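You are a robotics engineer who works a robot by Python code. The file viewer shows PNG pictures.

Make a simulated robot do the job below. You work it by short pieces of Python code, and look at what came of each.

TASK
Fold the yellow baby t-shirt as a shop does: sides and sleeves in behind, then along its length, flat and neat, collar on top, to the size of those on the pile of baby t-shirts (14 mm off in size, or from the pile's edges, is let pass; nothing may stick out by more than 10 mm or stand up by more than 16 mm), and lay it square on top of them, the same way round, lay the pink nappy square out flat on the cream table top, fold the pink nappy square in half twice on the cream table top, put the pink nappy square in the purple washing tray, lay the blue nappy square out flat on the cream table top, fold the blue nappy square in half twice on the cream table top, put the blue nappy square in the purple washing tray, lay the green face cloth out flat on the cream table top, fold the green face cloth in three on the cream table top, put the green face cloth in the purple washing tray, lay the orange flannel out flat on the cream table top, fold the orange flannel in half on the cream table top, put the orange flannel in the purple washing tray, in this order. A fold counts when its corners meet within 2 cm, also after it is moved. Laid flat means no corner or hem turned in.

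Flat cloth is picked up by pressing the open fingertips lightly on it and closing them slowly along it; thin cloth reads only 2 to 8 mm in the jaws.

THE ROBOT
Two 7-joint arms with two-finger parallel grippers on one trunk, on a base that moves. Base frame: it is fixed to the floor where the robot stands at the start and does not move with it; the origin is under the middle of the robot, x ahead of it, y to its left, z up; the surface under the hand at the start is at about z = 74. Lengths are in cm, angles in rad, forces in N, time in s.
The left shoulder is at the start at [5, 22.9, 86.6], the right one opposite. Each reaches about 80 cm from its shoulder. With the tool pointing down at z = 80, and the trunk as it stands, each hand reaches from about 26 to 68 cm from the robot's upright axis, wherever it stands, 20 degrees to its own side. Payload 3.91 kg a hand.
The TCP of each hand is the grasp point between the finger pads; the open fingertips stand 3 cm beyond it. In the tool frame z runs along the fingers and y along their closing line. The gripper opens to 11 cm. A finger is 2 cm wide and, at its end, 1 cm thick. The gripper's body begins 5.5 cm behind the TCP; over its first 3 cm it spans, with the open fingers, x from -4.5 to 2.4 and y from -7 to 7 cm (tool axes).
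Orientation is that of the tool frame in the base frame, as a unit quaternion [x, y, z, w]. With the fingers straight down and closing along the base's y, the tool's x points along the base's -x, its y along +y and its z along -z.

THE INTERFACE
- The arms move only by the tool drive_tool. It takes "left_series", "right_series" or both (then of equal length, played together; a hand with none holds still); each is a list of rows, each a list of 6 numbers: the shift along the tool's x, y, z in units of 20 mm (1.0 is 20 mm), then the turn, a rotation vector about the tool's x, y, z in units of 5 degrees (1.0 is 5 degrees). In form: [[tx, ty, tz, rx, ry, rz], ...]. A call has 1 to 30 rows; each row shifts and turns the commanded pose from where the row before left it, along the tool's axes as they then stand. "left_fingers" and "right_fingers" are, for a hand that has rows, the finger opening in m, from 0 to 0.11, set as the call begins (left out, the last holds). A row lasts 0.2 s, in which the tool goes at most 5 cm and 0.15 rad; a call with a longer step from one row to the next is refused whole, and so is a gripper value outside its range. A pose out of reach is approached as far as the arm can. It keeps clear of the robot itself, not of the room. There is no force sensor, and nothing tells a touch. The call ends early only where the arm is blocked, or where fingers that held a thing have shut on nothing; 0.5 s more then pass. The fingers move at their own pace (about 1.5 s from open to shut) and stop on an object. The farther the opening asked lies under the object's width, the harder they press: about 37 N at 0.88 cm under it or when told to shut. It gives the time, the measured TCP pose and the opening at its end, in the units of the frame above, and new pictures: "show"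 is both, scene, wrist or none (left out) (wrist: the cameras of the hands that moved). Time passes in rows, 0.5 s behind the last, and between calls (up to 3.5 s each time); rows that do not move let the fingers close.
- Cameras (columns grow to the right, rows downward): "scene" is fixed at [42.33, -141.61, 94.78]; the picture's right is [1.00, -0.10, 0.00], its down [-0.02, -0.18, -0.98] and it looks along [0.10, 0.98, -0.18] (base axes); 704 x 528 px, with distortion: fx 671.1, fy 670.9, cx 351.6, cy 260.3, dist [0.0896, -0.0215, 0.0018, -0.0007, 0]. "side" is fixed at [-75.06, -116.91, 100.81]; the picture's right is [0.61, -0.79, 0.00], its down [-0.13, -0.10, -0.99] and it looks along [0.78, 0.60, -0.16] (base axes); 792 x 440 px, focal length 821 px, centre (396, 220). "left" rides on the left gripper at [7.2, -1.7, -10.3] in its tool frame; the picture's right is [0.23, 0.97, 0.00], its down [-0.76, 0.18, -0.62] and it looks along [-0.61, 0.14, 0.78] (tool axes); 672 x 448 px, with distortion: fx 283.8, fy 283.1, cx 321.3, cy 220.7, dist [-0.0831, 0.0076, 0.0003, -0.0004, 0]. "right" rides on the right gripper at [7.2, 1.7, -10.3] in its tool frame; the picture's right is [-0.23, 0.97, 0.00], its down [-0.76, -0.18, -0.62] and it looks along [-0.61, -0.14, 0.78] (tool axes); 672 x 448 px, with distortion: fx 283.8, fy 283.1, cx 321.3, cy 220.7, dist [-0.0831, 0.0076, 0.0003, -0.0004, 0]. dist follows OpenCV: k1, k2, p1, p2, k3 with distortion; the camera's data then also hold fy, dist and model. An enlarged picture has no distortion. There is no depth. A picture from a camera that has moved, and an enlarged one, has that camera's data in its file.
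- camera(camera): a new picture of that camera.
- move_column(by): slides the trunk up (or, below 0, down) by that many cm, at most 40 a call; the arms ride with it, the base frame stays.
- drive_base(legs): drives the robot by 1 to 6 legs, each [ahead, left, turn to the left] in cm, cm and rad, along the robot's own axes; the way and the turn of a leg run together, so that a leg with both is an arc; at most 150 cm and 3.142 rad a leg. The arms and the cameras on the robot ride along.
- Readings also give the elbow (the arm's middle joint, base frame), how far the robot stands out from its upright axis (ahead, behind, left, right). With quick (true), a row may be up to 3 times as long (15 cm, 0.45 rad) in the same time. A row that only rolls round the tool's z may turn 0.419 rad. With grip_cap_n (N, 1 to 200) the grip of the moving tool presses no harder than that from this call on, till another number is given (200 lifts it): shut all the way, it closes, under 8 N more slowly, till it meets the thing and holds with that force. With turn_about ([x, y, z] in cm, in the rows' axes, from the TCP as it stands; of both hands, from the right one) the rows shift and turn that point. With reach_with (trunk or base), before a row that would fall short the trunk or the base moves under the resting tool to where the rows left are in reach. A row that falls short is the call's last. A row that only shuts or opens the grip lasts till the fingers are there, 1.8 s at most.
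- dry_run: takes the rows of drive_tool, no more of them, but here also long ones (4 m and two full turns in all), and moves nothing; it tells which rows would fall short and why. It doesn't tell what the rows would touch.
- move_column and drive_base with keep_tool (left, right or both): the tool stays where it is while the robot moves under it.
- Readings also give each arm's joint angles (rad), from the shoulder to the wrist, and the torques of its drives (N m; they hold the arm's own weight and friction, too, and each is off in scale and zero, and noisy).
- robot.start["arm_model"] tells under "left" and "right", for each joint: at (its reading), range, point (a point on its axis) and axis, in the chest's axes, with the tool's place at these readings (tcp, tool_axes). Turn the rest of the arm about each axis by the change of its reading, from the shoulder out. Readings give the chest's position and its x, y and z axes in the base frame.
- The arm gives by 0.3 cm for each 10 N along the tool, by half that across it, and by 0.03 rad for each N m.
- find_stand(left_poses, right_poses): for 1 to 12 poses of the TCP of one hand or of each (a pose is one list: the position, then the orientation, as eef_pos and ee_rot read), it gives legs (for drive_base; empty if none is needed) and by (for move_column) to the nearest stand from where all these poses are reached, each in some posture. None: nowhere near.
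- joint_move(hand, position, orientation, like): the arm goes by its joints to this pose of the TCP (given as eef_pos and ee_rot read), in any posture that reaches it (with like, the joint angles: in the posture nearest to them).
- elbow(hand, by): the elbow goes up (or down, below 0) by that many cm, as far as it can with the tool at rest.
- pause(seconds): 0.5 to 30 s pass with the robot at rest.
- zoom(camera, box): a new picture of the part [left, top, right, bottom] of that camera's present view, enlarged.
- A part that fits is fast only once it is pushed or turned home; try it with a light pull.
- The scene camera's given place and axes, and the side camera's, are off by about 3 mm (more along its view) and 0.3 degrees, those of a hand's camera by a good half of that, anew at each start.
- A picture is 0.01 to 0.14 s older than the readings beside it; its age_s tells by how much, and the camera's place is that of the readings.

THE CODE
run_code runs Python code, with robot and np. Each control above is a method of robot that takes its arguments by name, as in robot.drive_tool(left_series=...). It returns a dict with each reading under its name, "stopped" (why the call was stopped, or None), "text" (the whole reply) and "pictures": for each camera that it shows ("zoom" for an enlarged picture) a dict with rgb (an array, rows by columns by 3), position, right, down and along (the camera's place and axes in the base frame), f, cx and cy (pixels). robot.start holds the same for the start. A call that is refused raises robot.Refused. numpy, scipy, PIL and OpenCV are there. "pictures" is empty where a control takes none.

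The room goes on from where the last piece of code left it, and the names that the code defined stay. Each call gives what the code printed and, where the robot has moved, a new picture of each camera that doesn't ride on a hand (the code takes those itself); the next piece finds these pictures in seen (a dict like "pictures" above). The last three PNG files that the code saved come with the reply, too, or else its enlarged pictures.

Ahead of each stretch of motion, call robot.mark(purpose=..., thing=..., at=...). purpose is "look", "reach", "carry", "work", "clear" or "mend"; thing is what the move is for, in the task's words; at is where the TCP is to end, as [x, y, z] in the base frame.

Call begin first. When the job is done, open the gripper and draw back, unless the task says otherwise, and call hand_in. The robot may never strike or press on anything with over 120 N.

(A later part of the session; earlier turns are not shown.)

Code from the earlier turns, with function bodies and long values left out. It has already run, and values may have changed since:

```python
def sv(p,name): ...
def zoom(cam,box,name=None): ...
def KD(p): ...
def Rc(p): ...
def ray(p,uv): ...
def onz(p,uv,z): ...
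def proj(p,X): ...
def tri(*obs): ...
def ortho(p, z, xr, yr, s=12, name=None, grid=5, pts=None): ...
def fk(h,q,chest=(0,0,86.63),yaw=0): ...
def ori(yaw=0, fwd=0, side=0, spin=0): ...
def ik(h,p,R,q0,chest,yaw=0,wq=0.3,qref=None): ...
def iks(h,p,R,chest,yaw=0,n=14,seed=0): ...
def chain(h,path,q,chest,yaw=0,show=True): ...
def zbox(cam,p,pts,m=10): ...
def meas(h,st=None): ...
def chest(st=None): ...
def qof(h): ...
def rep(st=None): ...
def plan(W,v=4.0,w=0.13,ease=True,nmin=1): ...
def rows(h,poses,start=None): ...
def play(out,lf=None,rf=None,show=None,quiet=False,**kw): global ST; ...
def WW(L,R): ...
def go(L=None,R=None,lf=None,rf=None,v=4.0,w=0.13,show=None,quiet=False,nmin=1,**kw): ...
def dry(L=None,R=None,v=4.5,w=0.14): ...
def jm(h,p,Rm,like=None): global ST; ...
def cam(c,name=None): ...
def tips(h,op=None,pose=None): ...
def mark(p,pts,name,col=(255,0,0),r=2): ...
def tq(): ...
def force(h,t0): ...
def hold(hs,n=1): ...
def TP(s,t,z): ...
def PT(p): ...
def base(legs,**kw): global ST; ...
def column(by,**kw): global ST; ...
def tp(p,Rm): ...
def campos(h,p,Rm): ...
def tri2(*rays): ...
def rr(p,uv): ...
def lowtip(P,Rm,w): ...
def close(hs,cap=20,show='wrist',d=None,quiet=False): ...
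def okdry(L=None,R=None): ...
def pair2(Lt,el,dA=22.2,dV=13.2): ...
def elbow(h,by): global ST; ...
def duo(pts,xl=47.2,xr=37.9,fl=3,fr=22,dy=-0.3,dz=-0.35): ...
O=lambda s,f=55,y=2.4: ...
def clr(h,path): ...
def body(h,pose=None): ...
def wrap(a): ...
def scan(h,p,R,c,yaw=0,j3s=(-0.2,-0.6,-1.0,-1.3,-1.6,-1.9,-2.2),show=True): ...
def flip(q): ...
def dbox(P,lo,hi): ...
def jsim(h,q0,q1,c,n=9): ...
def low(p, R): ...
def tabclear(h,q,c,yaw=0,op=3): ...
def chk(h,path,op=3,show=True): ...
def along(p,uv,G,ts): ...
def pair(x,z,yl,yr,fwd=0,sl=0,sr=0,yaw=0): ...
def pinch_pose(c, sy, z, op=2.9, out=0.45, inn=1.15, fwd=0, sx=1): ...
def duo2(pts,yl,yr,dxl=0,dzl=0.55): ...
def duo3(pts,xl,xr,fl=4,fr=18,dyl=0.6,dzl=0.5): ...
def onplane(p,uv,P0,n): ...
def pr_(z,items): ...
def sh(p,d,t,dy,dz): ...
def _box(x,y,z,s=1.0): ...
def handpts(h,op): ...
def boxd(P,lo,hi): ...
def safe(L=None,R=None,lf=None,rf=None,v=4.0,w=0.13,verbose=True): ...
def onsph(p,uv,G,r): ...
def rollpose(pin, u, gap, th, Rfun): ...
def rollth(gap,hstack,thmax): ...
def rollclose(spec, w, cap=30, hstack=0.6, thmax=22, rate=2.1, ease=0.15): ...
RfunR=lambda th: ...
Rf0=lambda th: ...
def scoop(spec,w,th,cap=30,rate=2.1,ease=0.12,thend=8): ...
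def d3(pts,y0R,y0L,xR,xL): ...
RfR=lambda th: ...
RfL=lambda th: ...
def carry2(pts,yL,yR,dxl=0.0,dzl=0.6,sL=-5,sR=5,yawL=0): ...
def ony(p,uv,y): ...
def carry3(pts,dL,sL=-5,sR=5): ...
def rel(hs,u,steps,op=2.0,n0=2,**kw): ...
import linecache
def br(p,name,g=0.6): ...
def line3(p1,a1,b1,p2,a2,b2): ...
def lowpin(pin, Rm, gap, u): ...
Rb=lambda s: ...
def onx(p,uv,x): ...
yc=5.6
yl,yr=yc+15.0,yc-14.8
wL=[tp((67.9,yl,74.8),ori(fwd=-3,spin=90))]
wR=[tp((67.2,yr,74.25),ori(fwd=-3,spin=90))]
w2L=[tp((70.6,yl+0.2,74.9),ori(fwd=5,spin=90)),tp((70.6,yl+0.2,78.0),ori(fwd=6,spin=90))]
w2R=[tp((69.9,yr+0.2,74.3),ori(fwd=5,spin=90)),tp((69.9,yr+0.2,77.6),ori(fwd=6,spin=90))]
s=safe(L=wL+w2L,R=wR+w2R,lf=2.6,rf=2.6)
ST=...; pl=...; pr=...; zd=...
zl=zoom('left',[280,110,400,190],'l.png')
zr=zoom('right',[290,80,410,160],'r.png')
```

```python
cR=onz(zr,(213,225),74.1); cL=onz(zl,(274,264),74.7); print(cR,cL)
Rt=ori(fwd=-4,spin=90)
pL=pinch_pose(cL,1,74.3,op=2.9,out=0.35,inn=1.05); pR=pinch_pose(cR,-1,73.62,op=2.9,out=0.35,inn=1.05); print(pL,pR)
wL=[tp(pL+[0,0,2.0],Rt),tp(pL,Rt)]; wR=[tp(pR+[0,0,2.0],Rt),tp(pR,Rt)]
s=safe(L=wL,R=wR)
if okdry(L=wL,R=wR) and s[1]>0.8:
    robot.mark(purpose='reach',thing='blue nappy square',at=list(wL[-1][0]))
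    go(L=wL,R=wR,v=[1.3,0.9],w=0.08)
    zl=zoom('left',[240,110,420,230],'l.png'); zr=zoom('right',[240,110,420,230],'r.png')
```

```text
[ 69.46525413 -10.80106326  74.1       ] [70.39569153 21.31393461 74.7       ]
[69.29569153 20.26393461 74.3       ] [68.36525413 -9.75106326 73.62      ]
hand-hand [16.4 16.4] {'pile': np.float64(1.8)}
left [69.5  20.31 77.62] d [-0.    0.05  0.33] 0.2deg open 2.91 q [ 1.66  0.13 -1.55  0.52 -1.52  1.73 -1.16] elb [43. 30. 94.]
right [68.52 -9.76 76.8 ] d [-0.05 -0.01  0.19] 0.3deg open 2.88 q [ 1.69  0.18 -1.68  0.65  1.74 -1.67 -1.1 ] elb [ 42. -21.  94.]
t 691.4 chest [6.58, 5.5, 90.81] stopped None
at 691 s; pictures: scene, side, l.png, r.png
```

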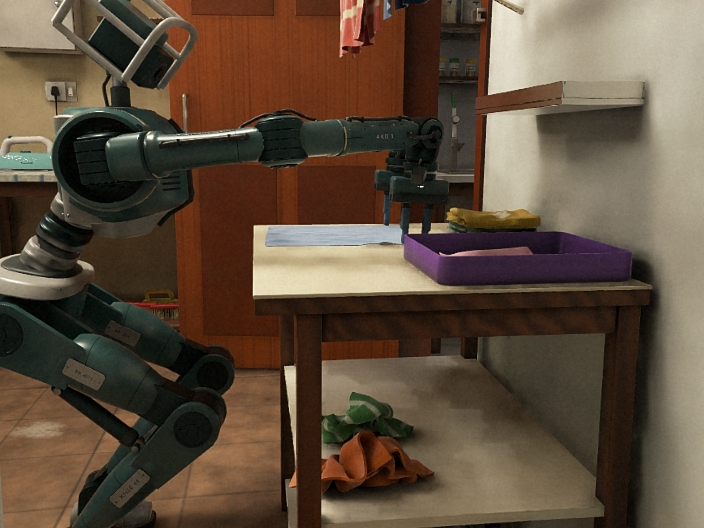

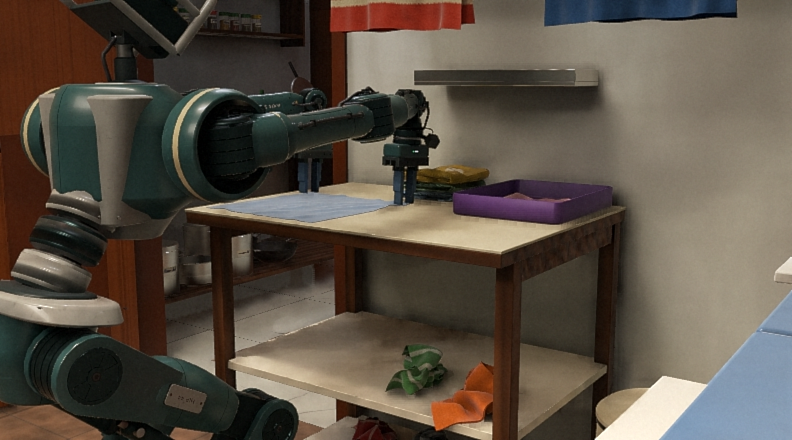

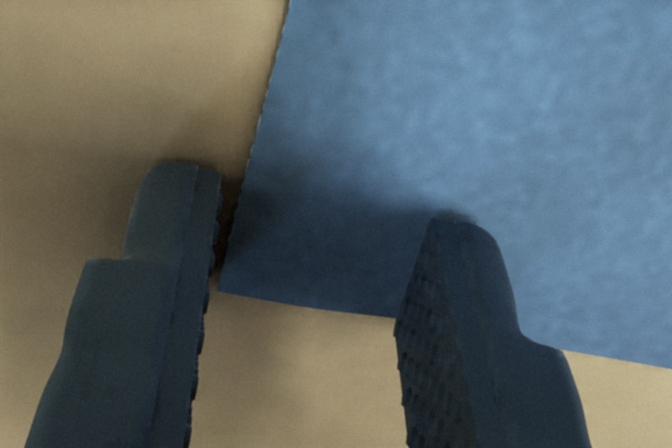

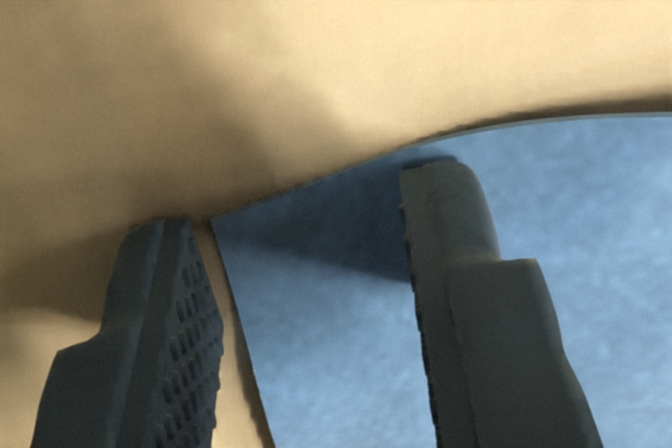

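```python
close(['left','right'],cap=30,d={'left':(-0.8,0,0.15),'right':(-0.8,0,0.0)},show=None)
zl=zoom('left',[240,110,420,230],'l0.png'); zr=zoom('right',[240,110,420,230],'r0.png')
if min(ST['left_opening'],ST['right_opening'])>0.12:
    robot.mark(purpose='work',thing='blue nappy square',at=[40,20.5,77.5])
    wL,wR=duo2([(67.0,75.8,-2),(65.3,78.8,3),(62,81.3,9),(58,82.4,14)],(20.2,20.3),(-9.65,-9.45),dxl=0.0)
    wL=[(p+[0.8*(1-i/4),0,0],R) for i,(p,R) in enumerate(wL)]
    if okdry(L=wL,R=wR):
        go(L=wL,R=wR,v=[1.3,2.2,2.2,2.2],w=0.1,quiet=True)
        print(ST['left_opening'],ST['right_opening'])
pl=cam('left','l.png'); pr=cam('right','r.png'); zd=zoom('side',[180,140,450,270],'d.png')
```

```text
left [68.67 20.29 77.62] d [-0.03  0.03  0.18] 0.3deg open 0.11 q [ 1.66  0.18 -1.55  0.65 -1.52  1.72 -1.1 ] elb [42. 32. 94.]
right [67.74 -9.73 76.79] d [-0.03  0.02  0.18] 0.3deg open 0.17 q [ 1.7   0.23 -1.68  0.74  1.74 -1.67 -1.06] elb [ 42. -23.  94.]
t 692.7 chest [6.6, 5.52, 90.79] stopped None
at 693 s; pictures: scene, side, l.png, r.png, d.png
```

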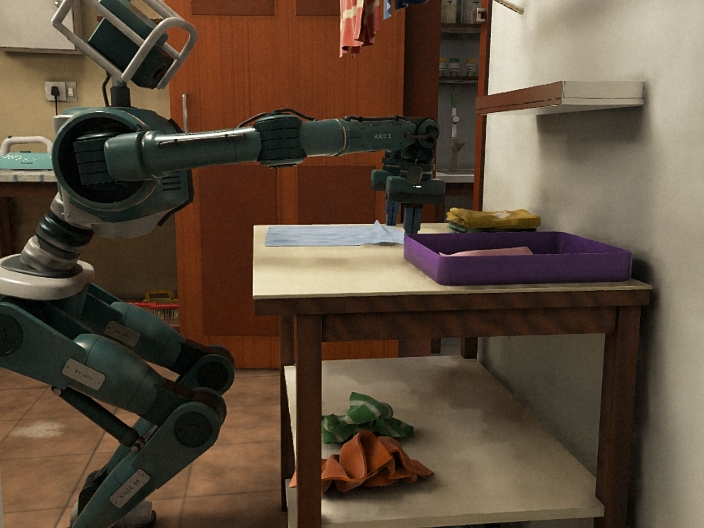

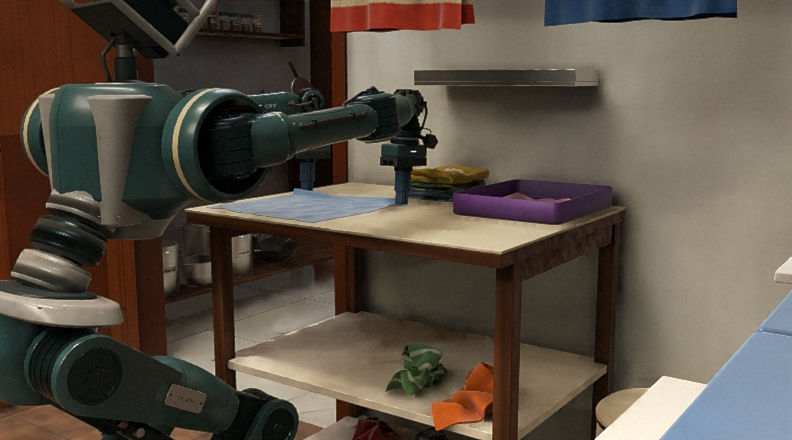

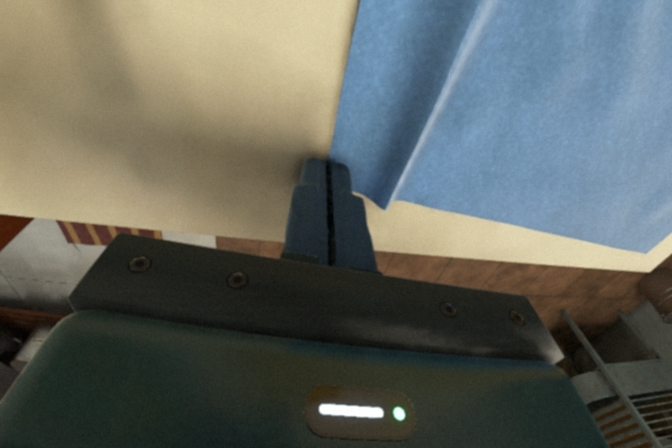

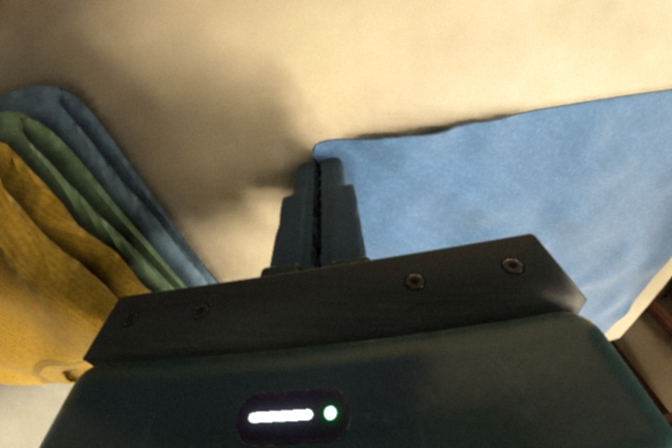

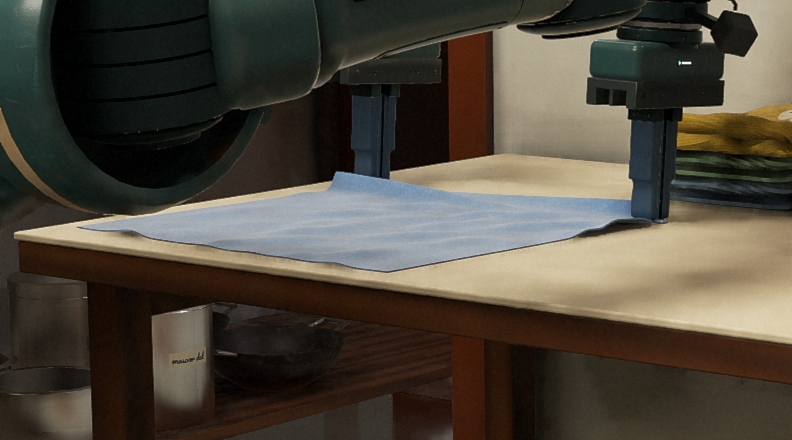

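```python
robot.mark(purpose='mend',thing='blue nappy square',at=[69,20.3,77.5])
Rt=ori(fwd=0,spin=90)
go(L=[tp((69.0,20.3,75.2),ori(fwd=-2,spin=90)),tp((69.2,20.3,77.0),Rt)],v=[0.6,1.0],lf=2.9,grip_cap_n=30)
zl=zoom('left',[240,110,420,230],'l.png'); zd=zoom('side',[270,170,350,215],'d.png')
```

```text
left [69.15 20.37 80.12] d [-0.05  0.07  0.12] 0.2deg open 2.91 q [ 1.7   0.21 -1.54  0.7  -1.53  1.71 -1.07] elb [42. 33. 95.]
right [67.74 -9.74 76.79] d [-0.03  0.01  0.18] 0.3deg open 0.17 q [ 1.7   0.23 -1.68  0.74  1.74 -1.67 -1.06] elb [ 42. -23.  94.]
t 694.3 chest [6.61, 5.51, 90.79] stopped None
at 694 s; pictures: scene, side, l.png, d.png
```

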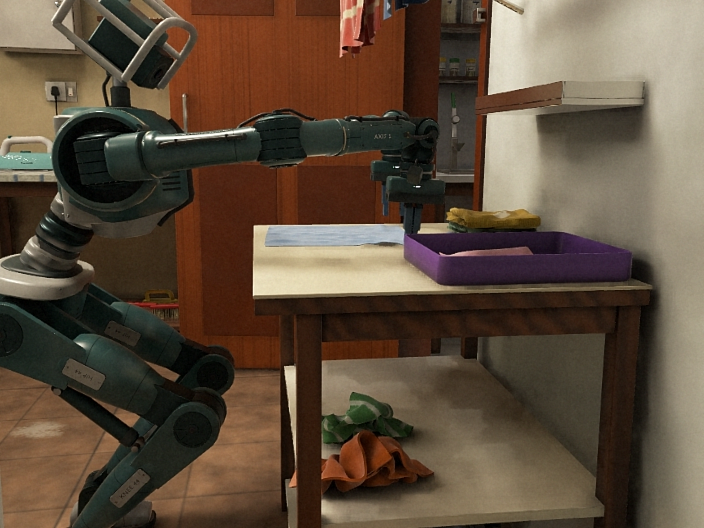

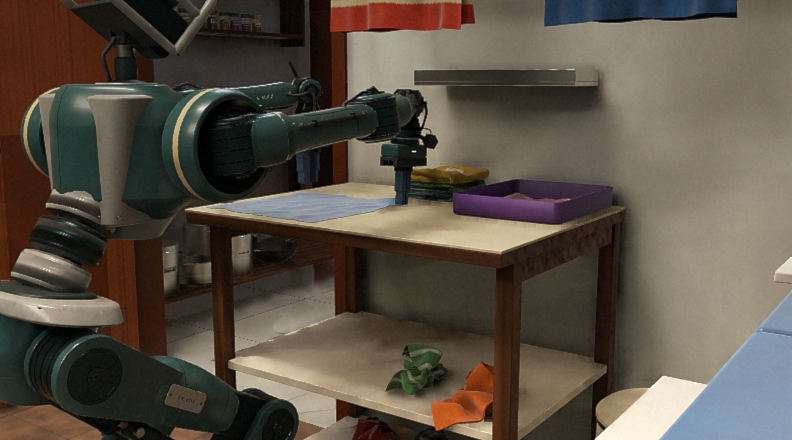

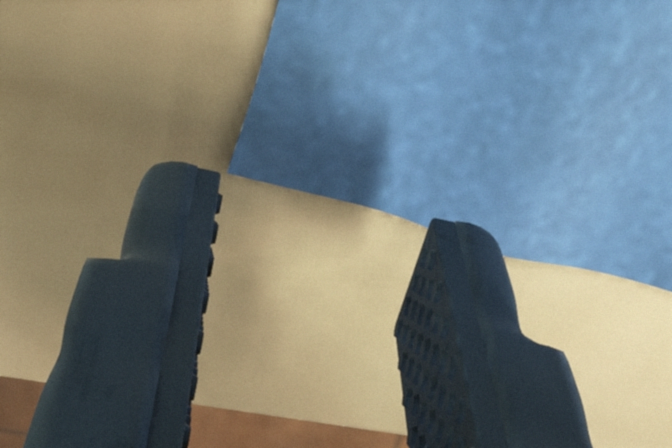

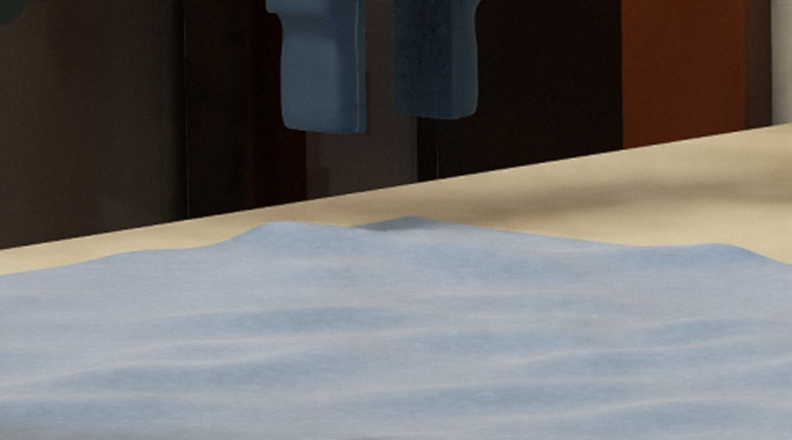

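```python
cL=onz(zl,(229,174),74.8); print(cL)
Rt=ori(fwd=-1,spin=90)
pL=pinch_pose(cL,1,74.3,op=2.9,out=0.3,inn=1.05)
go(L=[tp(pL+[0,0,1.2],Rt),tp(pL,Rt)],v=[1.2,0.8],w=0.08)
zl0=zoom('left',[240,110,420,230],'l0.png')
close(['left'],cap=30,d={'left':(-0.55,0,0.12)},show=None)
zl=zoom('left',[240,110,420,230],'l.png'); zd=zoom('side',[270,170,350,215],'d.png')
```

```text
[70.34835348 20.6954541  74.8       ]
left [69.25 19.71 77.6 ] d [-0.    0.06  0.3 ] 0.3deg open 2.94 q [ 1.66  0.19 -1.55  0.69 -1.54  1.68 -1.07] elb [42. 32. 94.]
right [67.72 -9.75 76.79] d [-0.05  0.    0.18] 0.2deg open 0.17 q [ 1.7   0.23 -1.68  0.74  1.74 -1.67 -1.06] elb [ 42. -23.  94.]
t 695.5 chest [6.59, 5.51, 90.8] stopped None
left [68.76 19.63 77.61] d [ 0.06 -0.02  0.19] 0.3deg open 0.17 q [ 1.66  0.21 -1.54  0.73 -1.53  1.68 -1.05] elb [42. 33. 94.]
right [67.72 -9.74 76.79] d [-0.05  0.01  0.18] 0.3deg open 0.17 q [ 1.7   0.23 -1.68  0.74  1.74 -1.67 -1.06] elb [ 42. -23.  94.]
t 696.8 chest [6.6, 5.5, 90.79] stopped None
at 697 s; pictures: scene, side, l0.png, l.png, d.png
```

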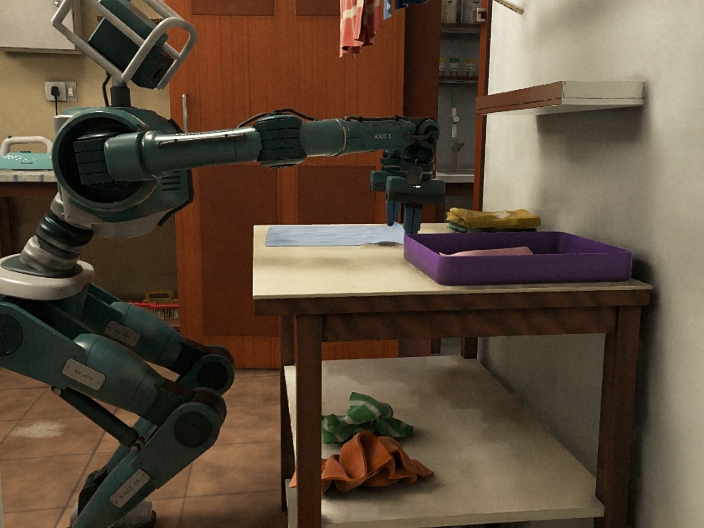

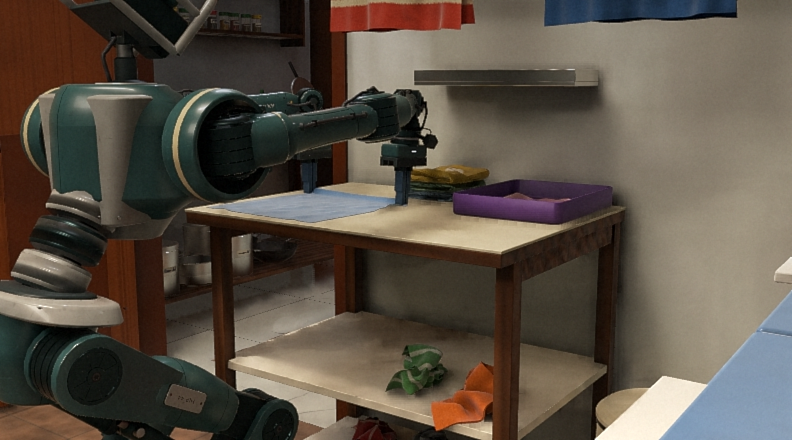

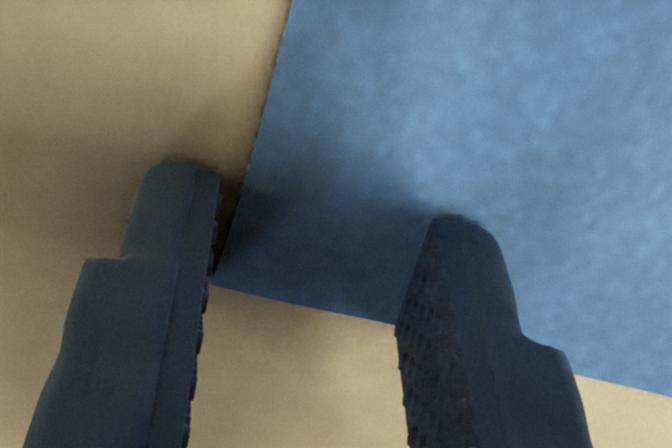

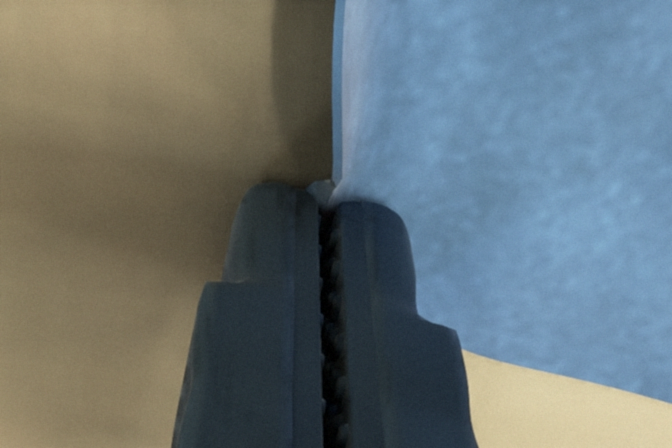

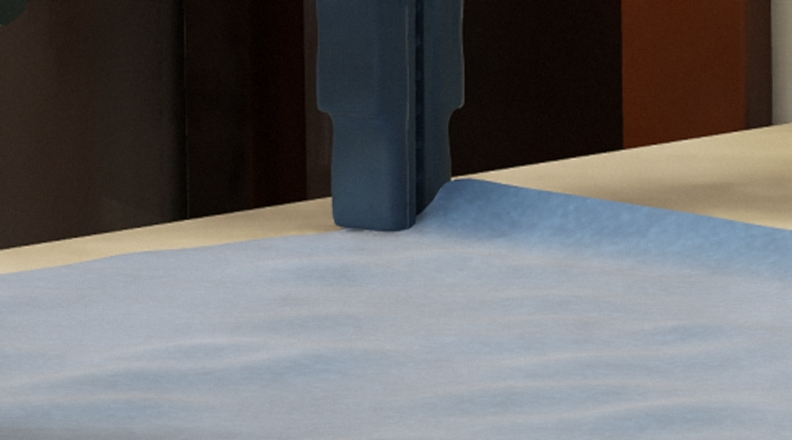

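```python
robot.mark(purpose='work',thing='blue nappy square',at=[40,20.5,77.5])
wL,wR=duo2([(67.0,75.8,-2),(65.3,78.8,3),(62,81.3,9),(58,82.4,14)],(19.7,20.2),(-9.65,-9.3),dxl=0.0)
wL=[(p+[0.9*(1-i/5),0,0],R) for i,(p,R) in enumerate(wL)]
if okdry(L=wL,R=wR):
    go(L=wL,R=wR,v=[1.3,2.2,2.2,2.2],w=0.1)
zl=zoom('left',[240,110,420,230],'l.png'); zr=zoom('right',[240,110,420,230],'r.png'); zd=zoom('side',[180,140,450,270],'d.png')
```

```text
left [57.61 20.26 85.93] d [-0.02  0.06  0.07] 0.2deg open 0.17 q [ 1.81  0.62 -1.47  1.66 -1.57  1.67 -0.54] elb [37. 45. 97.]
right [57.21 -9.36 85.38] d [-0.06 -0.06  0.07] 0.3deg open 0.17 q [ 1.94  0.63 -1.66  1.67  1.68 -1.55 -0.54] elb [ 36. -34. 100.]
t 699.0 chest [6.62, 5.52, 90.7] stopped None
at 699 s; pictures: scene, side, l.png, r.png, d.png
```

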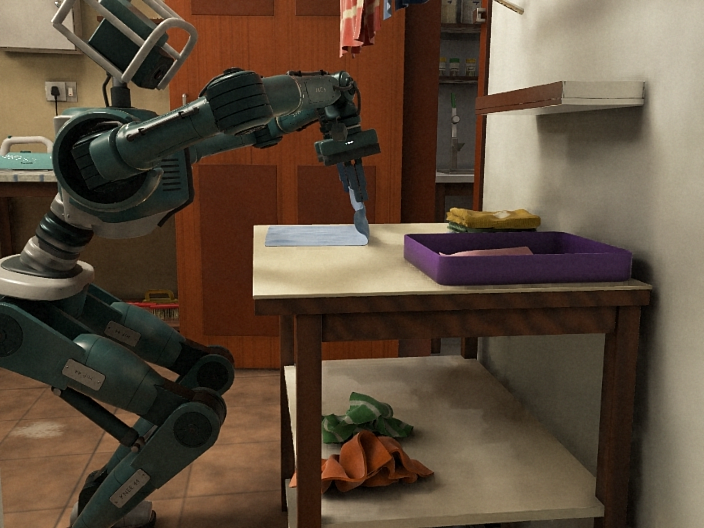

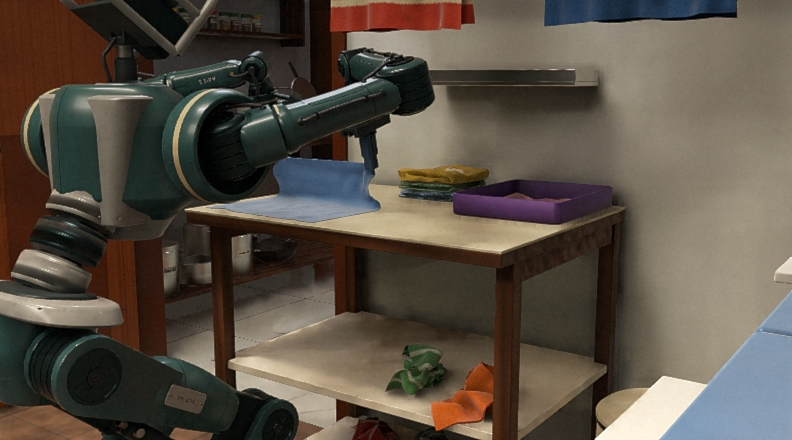

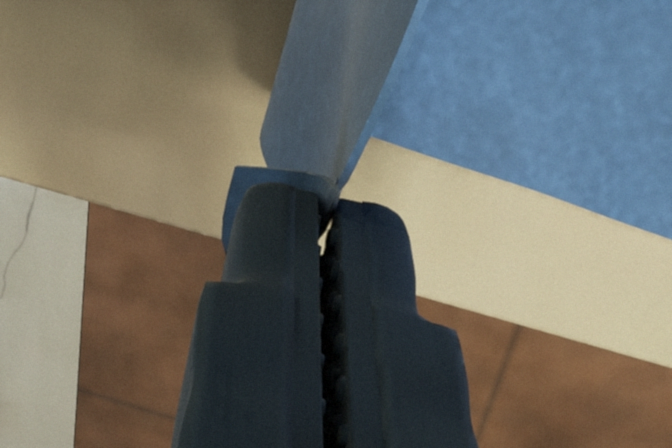

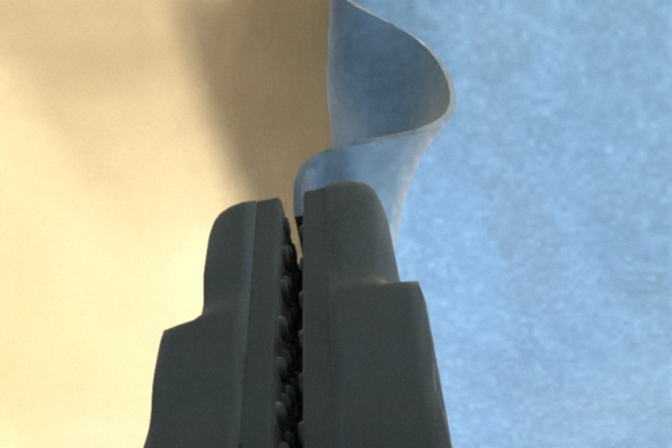

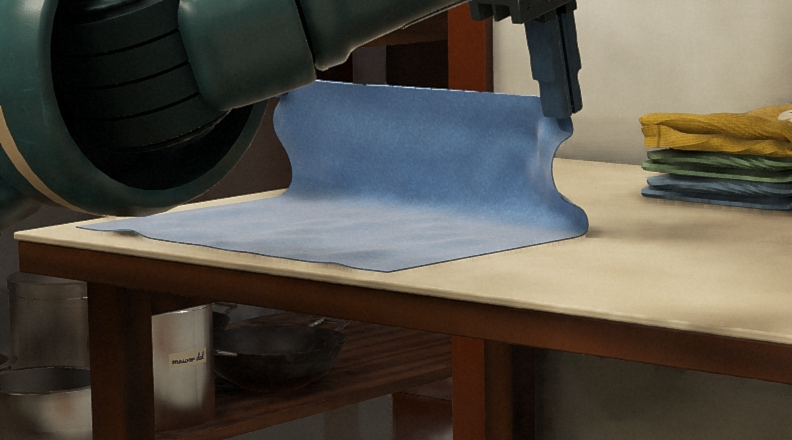

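```python
base([[-8,0,0]])
wL,wR=duo2([(46.0,80.4,26),(42.6,77.4,32)],(20.3,20.4),(-9.3,-9.2),dxl=0.0)
if okdry(L=wL,R=wR): go(L=wL,R=wR,v=2.0,w=0.1)
pl=cam('left','l.png'); pr=cam('right','r.png'); zd=zoom('side',[180,150,410,260],'d.png')
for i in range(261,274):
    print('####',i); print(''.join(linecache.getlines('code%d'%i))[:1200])
```

```text
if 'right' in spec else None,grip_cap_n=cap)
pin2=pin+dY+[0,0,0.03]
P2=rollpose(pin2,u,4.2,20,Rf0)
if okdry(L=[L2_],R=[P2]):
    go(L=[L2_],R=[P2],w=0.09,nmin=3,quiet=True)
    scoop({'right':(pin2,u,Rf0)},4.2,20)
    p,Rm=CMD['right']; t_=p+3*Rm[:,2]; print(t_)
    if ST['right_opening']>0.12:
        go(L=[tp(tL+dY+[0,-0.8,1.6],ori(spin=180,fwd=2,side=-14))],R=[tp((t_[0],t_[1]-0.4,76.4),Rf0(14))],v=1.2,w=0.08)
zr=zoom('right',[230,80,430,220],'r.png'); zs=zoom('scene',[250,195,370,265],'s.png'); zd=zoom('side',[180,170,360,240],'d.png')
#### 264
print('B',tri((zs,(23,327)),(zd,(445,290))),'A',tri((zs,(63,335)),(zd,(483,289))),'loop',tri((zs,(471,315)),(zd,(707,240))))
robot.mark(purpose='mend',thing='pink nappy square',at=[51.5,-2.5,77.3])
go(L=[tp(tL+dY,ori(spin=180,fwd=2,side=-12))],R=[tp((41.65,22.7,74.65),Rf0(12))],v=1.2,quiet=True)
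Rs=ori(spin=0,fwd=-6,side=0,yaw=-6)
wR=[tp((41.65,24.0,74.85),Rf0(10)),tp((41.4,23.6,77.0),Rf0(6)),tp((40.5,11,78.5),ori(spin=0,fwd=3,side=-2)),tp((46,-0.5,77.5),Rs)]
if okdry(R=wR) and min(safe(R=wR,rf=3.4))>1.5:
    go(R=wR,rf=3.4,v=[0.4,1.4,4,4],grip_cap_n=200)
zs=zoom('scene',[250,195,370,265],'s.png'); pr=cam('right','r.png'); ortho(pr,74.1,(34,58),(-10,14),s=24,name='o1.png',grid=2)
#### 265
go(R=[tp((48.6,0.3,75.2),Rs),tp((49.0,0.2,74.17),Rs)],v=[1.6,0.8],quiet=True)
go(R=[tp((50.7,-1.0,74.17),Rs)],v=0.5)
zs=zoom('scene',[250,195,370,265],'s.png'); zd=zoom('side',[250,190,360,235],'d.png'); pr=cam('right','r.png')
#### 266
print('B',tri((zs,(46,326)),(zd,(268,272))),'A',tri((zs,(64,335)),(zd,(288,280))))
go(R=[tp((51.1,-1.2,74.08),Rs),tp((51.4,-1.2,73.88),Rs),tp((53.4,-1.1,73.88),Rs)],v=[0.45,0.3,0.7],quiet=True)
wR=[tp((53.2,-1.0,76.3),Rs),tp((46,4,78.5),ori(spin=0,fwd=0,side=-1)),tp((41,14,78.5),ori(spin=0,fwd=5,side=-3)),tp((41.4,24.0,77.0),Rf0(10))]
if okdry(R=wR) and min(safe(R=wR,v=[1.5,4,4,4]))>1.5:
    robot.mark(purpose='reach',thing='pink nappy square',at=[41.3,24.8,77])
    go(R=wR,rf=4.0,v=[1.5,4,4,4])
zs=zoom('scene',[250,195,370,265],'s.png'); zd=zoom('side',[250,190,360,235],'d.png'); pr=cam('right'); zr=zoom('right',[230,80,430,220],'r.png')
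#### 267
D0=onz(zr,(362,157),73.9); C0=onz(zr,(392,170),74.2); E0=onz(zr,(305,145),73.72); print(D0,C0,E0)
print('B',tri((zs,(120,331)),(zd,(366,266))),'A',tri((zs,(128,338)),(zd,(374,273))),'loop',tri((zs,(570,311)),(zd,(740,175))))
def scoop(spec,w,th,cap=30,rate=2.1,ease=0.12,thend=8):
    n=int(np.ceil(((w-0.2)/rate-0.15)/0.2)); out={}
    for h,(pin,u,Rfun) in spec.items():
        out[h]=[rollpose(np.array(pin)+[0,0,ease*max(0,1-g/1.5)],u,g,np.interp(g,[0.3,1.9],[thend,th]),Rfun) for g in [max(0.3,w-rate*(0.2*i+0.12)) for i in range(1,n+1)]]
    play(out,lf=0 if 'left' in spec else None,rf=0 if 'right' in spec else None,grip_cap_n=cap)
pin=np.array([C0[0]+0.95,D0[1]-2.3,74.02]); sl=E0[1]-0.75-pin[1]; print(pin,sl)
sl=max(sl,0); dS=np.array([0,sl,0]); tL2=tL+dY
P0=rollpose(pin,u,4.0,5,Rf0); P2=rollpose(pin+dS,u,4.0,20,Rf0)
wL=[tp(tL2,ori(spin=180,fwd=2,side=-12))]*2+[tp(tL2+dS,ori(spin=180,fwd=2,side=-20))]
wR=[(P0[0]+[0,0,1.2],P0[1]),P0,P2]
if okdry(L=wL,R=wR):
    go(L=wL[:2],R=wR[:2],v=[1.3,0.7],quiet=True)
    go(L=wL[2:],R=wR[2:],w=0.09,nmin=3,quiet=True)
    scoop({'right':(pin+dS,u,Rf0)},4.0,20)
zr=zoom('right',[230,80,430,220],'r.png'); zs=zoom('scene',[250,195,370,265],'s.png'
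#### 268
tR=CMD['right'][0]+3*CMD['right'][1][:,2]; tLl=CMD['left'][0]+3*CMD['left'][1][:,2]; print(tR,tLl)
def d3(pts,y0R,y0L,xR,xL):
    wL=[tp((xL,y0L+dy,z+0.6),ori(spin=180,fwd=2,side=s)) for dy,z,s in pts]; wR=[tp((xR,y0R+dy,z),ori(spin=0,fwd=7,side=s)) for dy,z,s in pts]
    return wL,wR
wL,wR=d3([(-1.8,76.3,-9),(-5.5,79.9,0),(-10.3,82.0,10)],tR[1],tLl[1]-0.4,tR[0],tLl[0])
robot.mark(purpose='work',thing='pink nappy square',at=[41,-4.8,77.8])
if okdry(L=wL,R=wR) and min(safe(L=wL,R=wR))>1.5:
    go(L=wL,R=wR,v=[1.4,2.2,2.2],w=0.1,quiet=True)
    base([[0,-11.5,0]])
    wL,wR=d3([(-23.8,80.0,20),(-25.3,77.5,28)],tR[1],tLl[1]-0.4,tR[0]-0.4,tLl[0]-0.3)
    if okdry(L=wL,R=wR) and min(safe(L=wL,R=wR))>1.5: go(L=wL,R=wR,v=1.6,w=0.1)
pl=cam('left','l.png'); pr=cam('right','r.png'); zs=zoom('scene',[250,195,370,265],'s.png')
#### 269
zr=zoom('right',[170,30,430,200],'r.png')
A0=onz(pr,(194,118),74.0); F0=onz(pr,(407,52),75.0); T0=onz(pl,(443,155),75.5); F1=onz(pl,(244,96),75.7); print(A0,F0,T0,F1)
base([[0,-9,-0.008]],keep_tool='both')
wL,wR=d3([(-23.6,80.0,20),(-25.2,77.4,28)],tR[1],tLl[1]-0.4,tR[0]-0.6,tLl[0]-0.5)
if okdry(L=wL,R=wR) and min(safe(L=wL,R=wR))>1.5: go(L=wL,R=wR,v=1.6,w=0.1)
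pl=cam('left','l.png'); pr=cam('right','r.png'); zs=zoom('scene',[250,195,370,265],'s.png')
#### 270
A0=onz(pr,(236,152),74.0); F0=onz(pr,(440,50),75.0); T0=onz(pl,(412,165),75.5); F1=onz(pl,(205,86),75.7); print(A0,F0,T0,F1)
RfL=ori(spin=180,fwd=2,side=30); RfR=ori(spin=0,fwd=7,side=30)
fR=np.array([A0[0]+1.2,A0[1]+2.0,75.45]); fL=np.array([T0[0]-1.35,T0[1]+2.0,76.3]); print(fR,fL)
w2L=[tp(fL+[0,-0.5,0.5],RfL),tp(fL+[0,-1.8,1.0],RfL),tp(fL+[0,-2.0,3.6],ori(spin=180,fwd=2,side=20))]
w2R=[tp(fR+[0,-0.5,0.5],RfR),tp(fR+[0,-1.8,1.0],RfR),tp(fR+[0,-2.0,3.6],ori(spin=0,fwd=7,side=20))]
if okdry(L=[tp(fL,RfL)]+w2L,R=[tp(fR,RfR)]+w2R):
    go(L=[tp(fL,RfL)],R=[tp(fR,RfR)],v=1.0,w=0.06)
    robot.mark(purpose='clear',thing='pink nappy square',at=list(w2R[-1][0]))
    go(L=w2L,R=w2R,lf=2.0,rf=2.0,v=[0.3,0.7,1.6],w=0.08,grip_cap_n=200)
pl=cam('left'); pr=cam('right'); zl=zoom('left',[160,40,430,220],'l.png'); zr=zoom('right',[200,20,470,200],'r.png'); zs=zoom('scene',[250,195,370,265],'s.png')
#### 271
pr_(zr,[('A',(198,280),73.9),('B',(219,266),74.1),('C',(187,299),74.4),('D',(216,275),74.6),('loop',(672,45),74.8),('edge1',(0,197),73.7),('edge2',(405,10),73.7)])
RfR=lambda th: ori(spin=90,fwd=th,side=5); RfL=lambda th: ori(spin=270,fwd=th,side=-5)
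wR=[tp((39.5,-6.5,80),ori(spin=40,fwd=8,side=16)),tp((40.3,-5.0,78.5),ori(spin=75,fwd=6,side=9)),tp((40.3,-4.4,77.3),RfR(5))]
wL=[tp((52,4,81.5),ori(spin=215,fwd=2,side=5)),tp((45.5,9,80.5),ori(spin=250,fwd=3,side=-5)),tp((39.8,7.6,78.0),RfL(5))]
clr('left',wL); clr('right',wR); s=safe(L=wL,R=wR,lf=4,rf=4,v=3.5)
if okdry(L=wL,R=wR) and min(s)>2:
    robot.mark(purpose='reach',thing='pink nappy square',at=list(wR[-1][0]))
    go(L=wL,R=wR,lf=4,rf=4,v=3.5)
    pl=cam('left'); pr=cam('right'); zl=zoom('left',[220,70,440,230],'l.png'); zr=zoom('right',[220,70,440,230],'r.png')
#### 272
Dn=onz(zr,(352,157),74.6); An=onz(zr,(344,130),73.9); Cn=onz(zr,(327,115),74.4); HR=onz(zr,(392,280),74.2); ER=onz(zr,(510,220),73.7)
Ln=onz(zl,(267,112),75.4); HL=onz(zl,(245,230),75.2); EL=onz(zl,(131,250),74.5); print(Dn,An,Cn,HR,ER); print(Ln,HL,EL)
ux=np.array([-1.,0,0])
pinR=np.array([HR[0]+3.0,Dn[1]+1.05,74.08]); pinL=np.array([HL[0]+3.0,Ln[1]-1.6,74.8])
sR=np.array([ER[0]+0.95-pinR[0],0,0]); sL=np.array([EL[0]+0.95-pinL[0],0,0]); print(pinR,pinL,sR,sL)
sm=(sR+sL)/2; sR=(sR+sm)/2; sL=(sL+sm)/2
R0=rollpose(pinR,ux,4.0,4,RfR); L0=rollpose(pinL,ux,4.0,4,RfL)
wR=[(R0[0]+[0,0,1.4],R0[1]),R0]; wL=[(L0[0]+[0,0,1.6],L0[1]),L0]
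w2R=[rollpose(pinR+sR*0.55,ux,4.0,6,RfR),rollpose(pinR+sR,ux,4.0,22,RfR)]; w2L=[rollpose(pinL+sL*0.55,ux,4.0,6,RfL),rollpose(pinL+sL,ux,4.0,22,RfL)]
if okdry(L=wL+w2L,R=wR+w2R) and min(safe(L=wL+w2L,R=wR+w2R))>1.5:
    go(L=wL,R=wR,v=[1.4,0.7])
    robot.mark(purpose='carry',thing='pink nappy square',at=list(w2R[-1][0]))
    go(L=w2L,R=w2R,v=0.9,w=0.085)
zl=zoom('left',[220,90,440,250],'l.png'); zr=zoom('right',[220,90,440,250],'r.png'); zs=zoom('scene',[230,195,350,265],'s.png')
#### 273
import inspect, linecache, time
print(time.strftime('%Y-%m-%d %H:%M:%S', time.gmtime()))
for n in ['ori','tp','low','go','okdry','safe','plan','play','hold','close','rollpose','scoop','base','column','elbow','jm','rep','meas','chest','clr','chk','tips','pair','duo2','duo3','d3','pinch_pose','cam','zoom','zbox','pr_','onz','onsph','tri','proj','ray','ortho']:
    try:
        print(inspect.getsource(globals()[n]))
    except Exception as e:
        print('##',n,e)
at 703 s; pictures: scene, side, l.png, r.png, d.png
```

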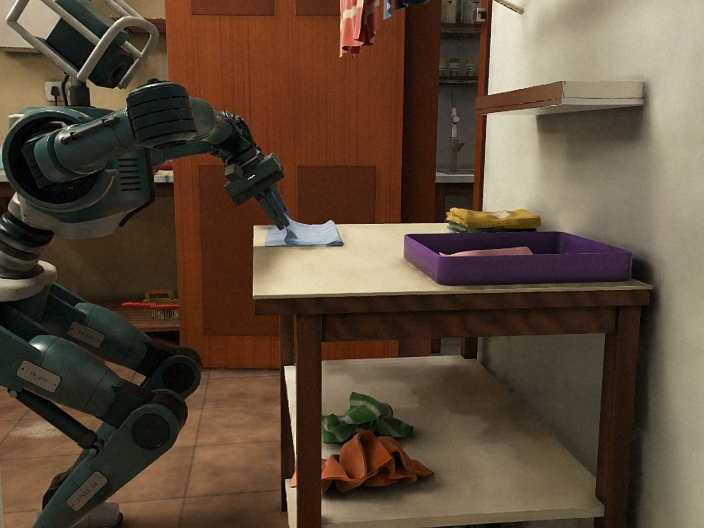

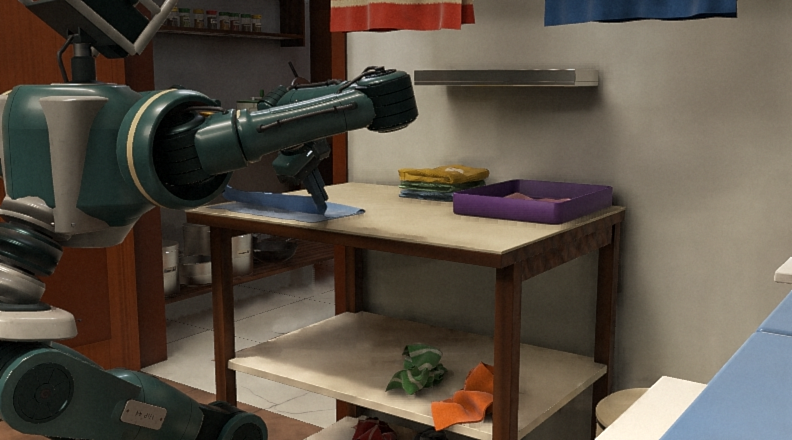

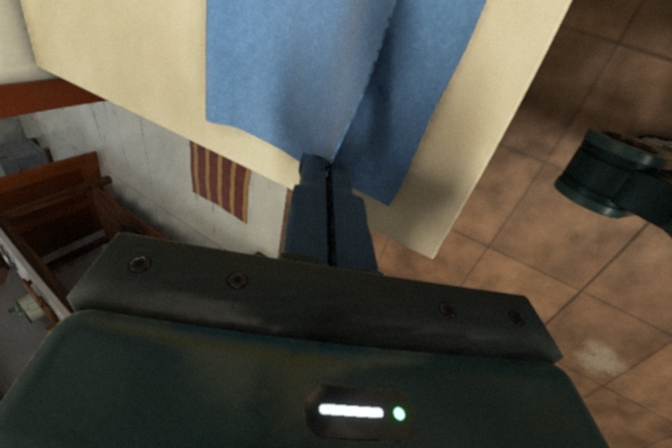

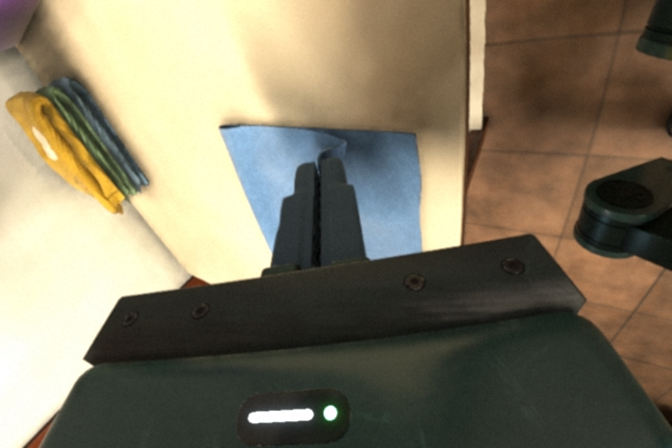

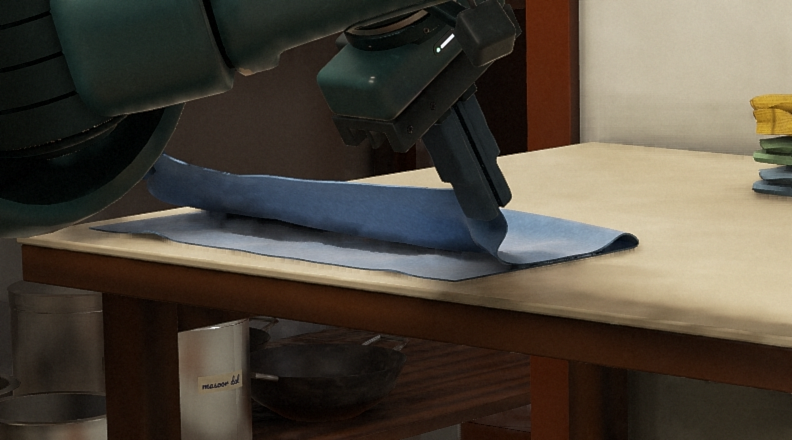

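```python
rep()
nL=onz(pl,(388,205),74.75); nR=onz(pr,(415,133),73.95); print(nL,nR, 'fold',onz(pl,(206,121),75.2),onz(pr,(220,126),74.3))
zl=zoom('left',[250,110,430,230],'l.png'); zr=zoom('right',[250,110,430,230],'r.png'); zs=zoom('scene',[255,205,355,260],'s.png')
print('hem mid',onz(pr,(421,180),73.95),onz(pr,(421,240),73.95),onz(pl,(440,100),74.75),onz(pl,(480,10),74.75))
```

```text
left [40.96 20.34 80.54] d [-0.05 -0.06  0.05] 0.4deg open 0.17 q [ 1.74  0.83 -1.52  2.29 -1.92  1.56 -0.12] elb [26. 50. 95.]
right [41.07 -9.19 79.95] d [0.06 0.01 0.01] 0.1deg open 0.17 q [ 1.91  0.81 -1.72  2.28  1.25 -1.44 -0.07] elb [ 25. -39.  98.]
t 703.3 chest [-1.28, 5.54, 90.7] stopped None
[39.12562834 21.99104004 74.75      ] [ 38.75893315 -10.14863692  73.95      ] fold [54.73993049 22.41807551 75.2       ] [ 53.95432069 -10.72457219  74.3       ]
hem mid [38.50935923 -7.28847592 73.95      ] [38.56819144 -2.47849938 73.95      ] [38.91781083 15.41543502 74.75      ] [38.90898599 11.48246019 74.75      ]
at 703 s; pictures: l.png, r.png, s.png
```

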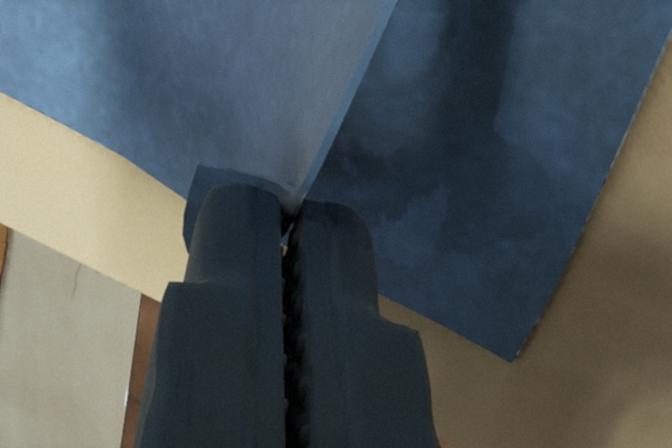

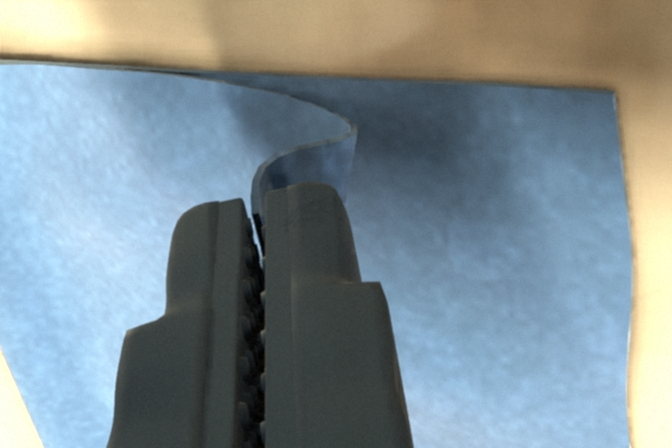

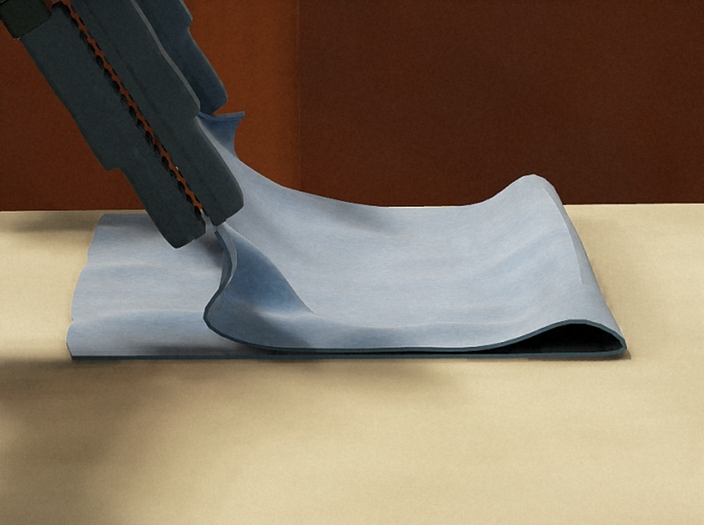

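```python
Rf=ori(fwd=35,spin=90)
fL=np.array([40.75,20.8,75.65]); fR=np.array([40.2,-9.1,74.95])
w2L=[tp(fL+[-0.5,0,0.5],Rf),tp(fL+[-1.6,0,0.95],Rf),tp(fL+[-1.9,0,3.6],ori(fwd=28,spin=90))]
w2R=[tp(fR+[-0.5,0,0.5],Rf),tp(fR+[-1.6,0,0.95],Rf),tp(fR+[-1.9,0,3.6],ori(fwd=28,spin=90))]
if okdry(L=[tp(fL,Rf)]+w2L,R=[tp(fR,Rf)]+w2R):
    go(L=[tp(fL,Rf)],R=[tp(fR,Rf)],v=1.0)
    zs0=zoom('scene',[255,205,355,260],'s0.png')
    robot.mark(purpose='clear',thing='blue nappy square',at=list(w2L[-1][0]))
    go(L=w2L,R=w2R,lf=1.9,rf=1.9,v=[0.3,0.7,1.6],w=0.08,grip_cap_n=200)
pl=cam('left'); pr=cam('right'); zl=zoom('left',[160,70,430,250],'l.png'); zr=zoom('right',[170,70,410,230],'r.png'); zs=zoom('scene',[255,205,355,260],'s.png')
```

```text
left [39.01 20.78 78.07] d [-0.02 -0.02 -0.04] 0.2deg open 0.17 q [ 1.69  0.87 -1.57  2.41 -2.06  1.56 -0.03] elb [25. 51. 93.]
right [38.59 -9.06 77.34] d [ 0.11  0.04 -0.07] 0.1deg open 0.17 q [ 1.88  0.82 -1.79  2.41  1.1  -1.44  0.07] elb [ 25. -39.  97.]
t 704.7 chest [-1.3, 5.55, 90.64] stopped None
left [37.35 20.84 81.93] d [-0.09  0.04  0.03] 0.1deg open 1.85 q [ 1.8   0.86 -1.48  2.36 -1.77  1.62 -0.09] elb [25. 51. 96.]
right [36.95 -9.08 81.25] d [0.06 0.02 0.05] 0.2deg open 1.88 q [ 1.96  0.83 -1.67  2.37  1.4  -1.5  -0.02] elb [ 24. -39.  99.]
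t 706.7 chest [-1.31, 5.54, 90.67] stopped None
at 707 s; pictures: scene, side, l.png, r.png, s.png
```

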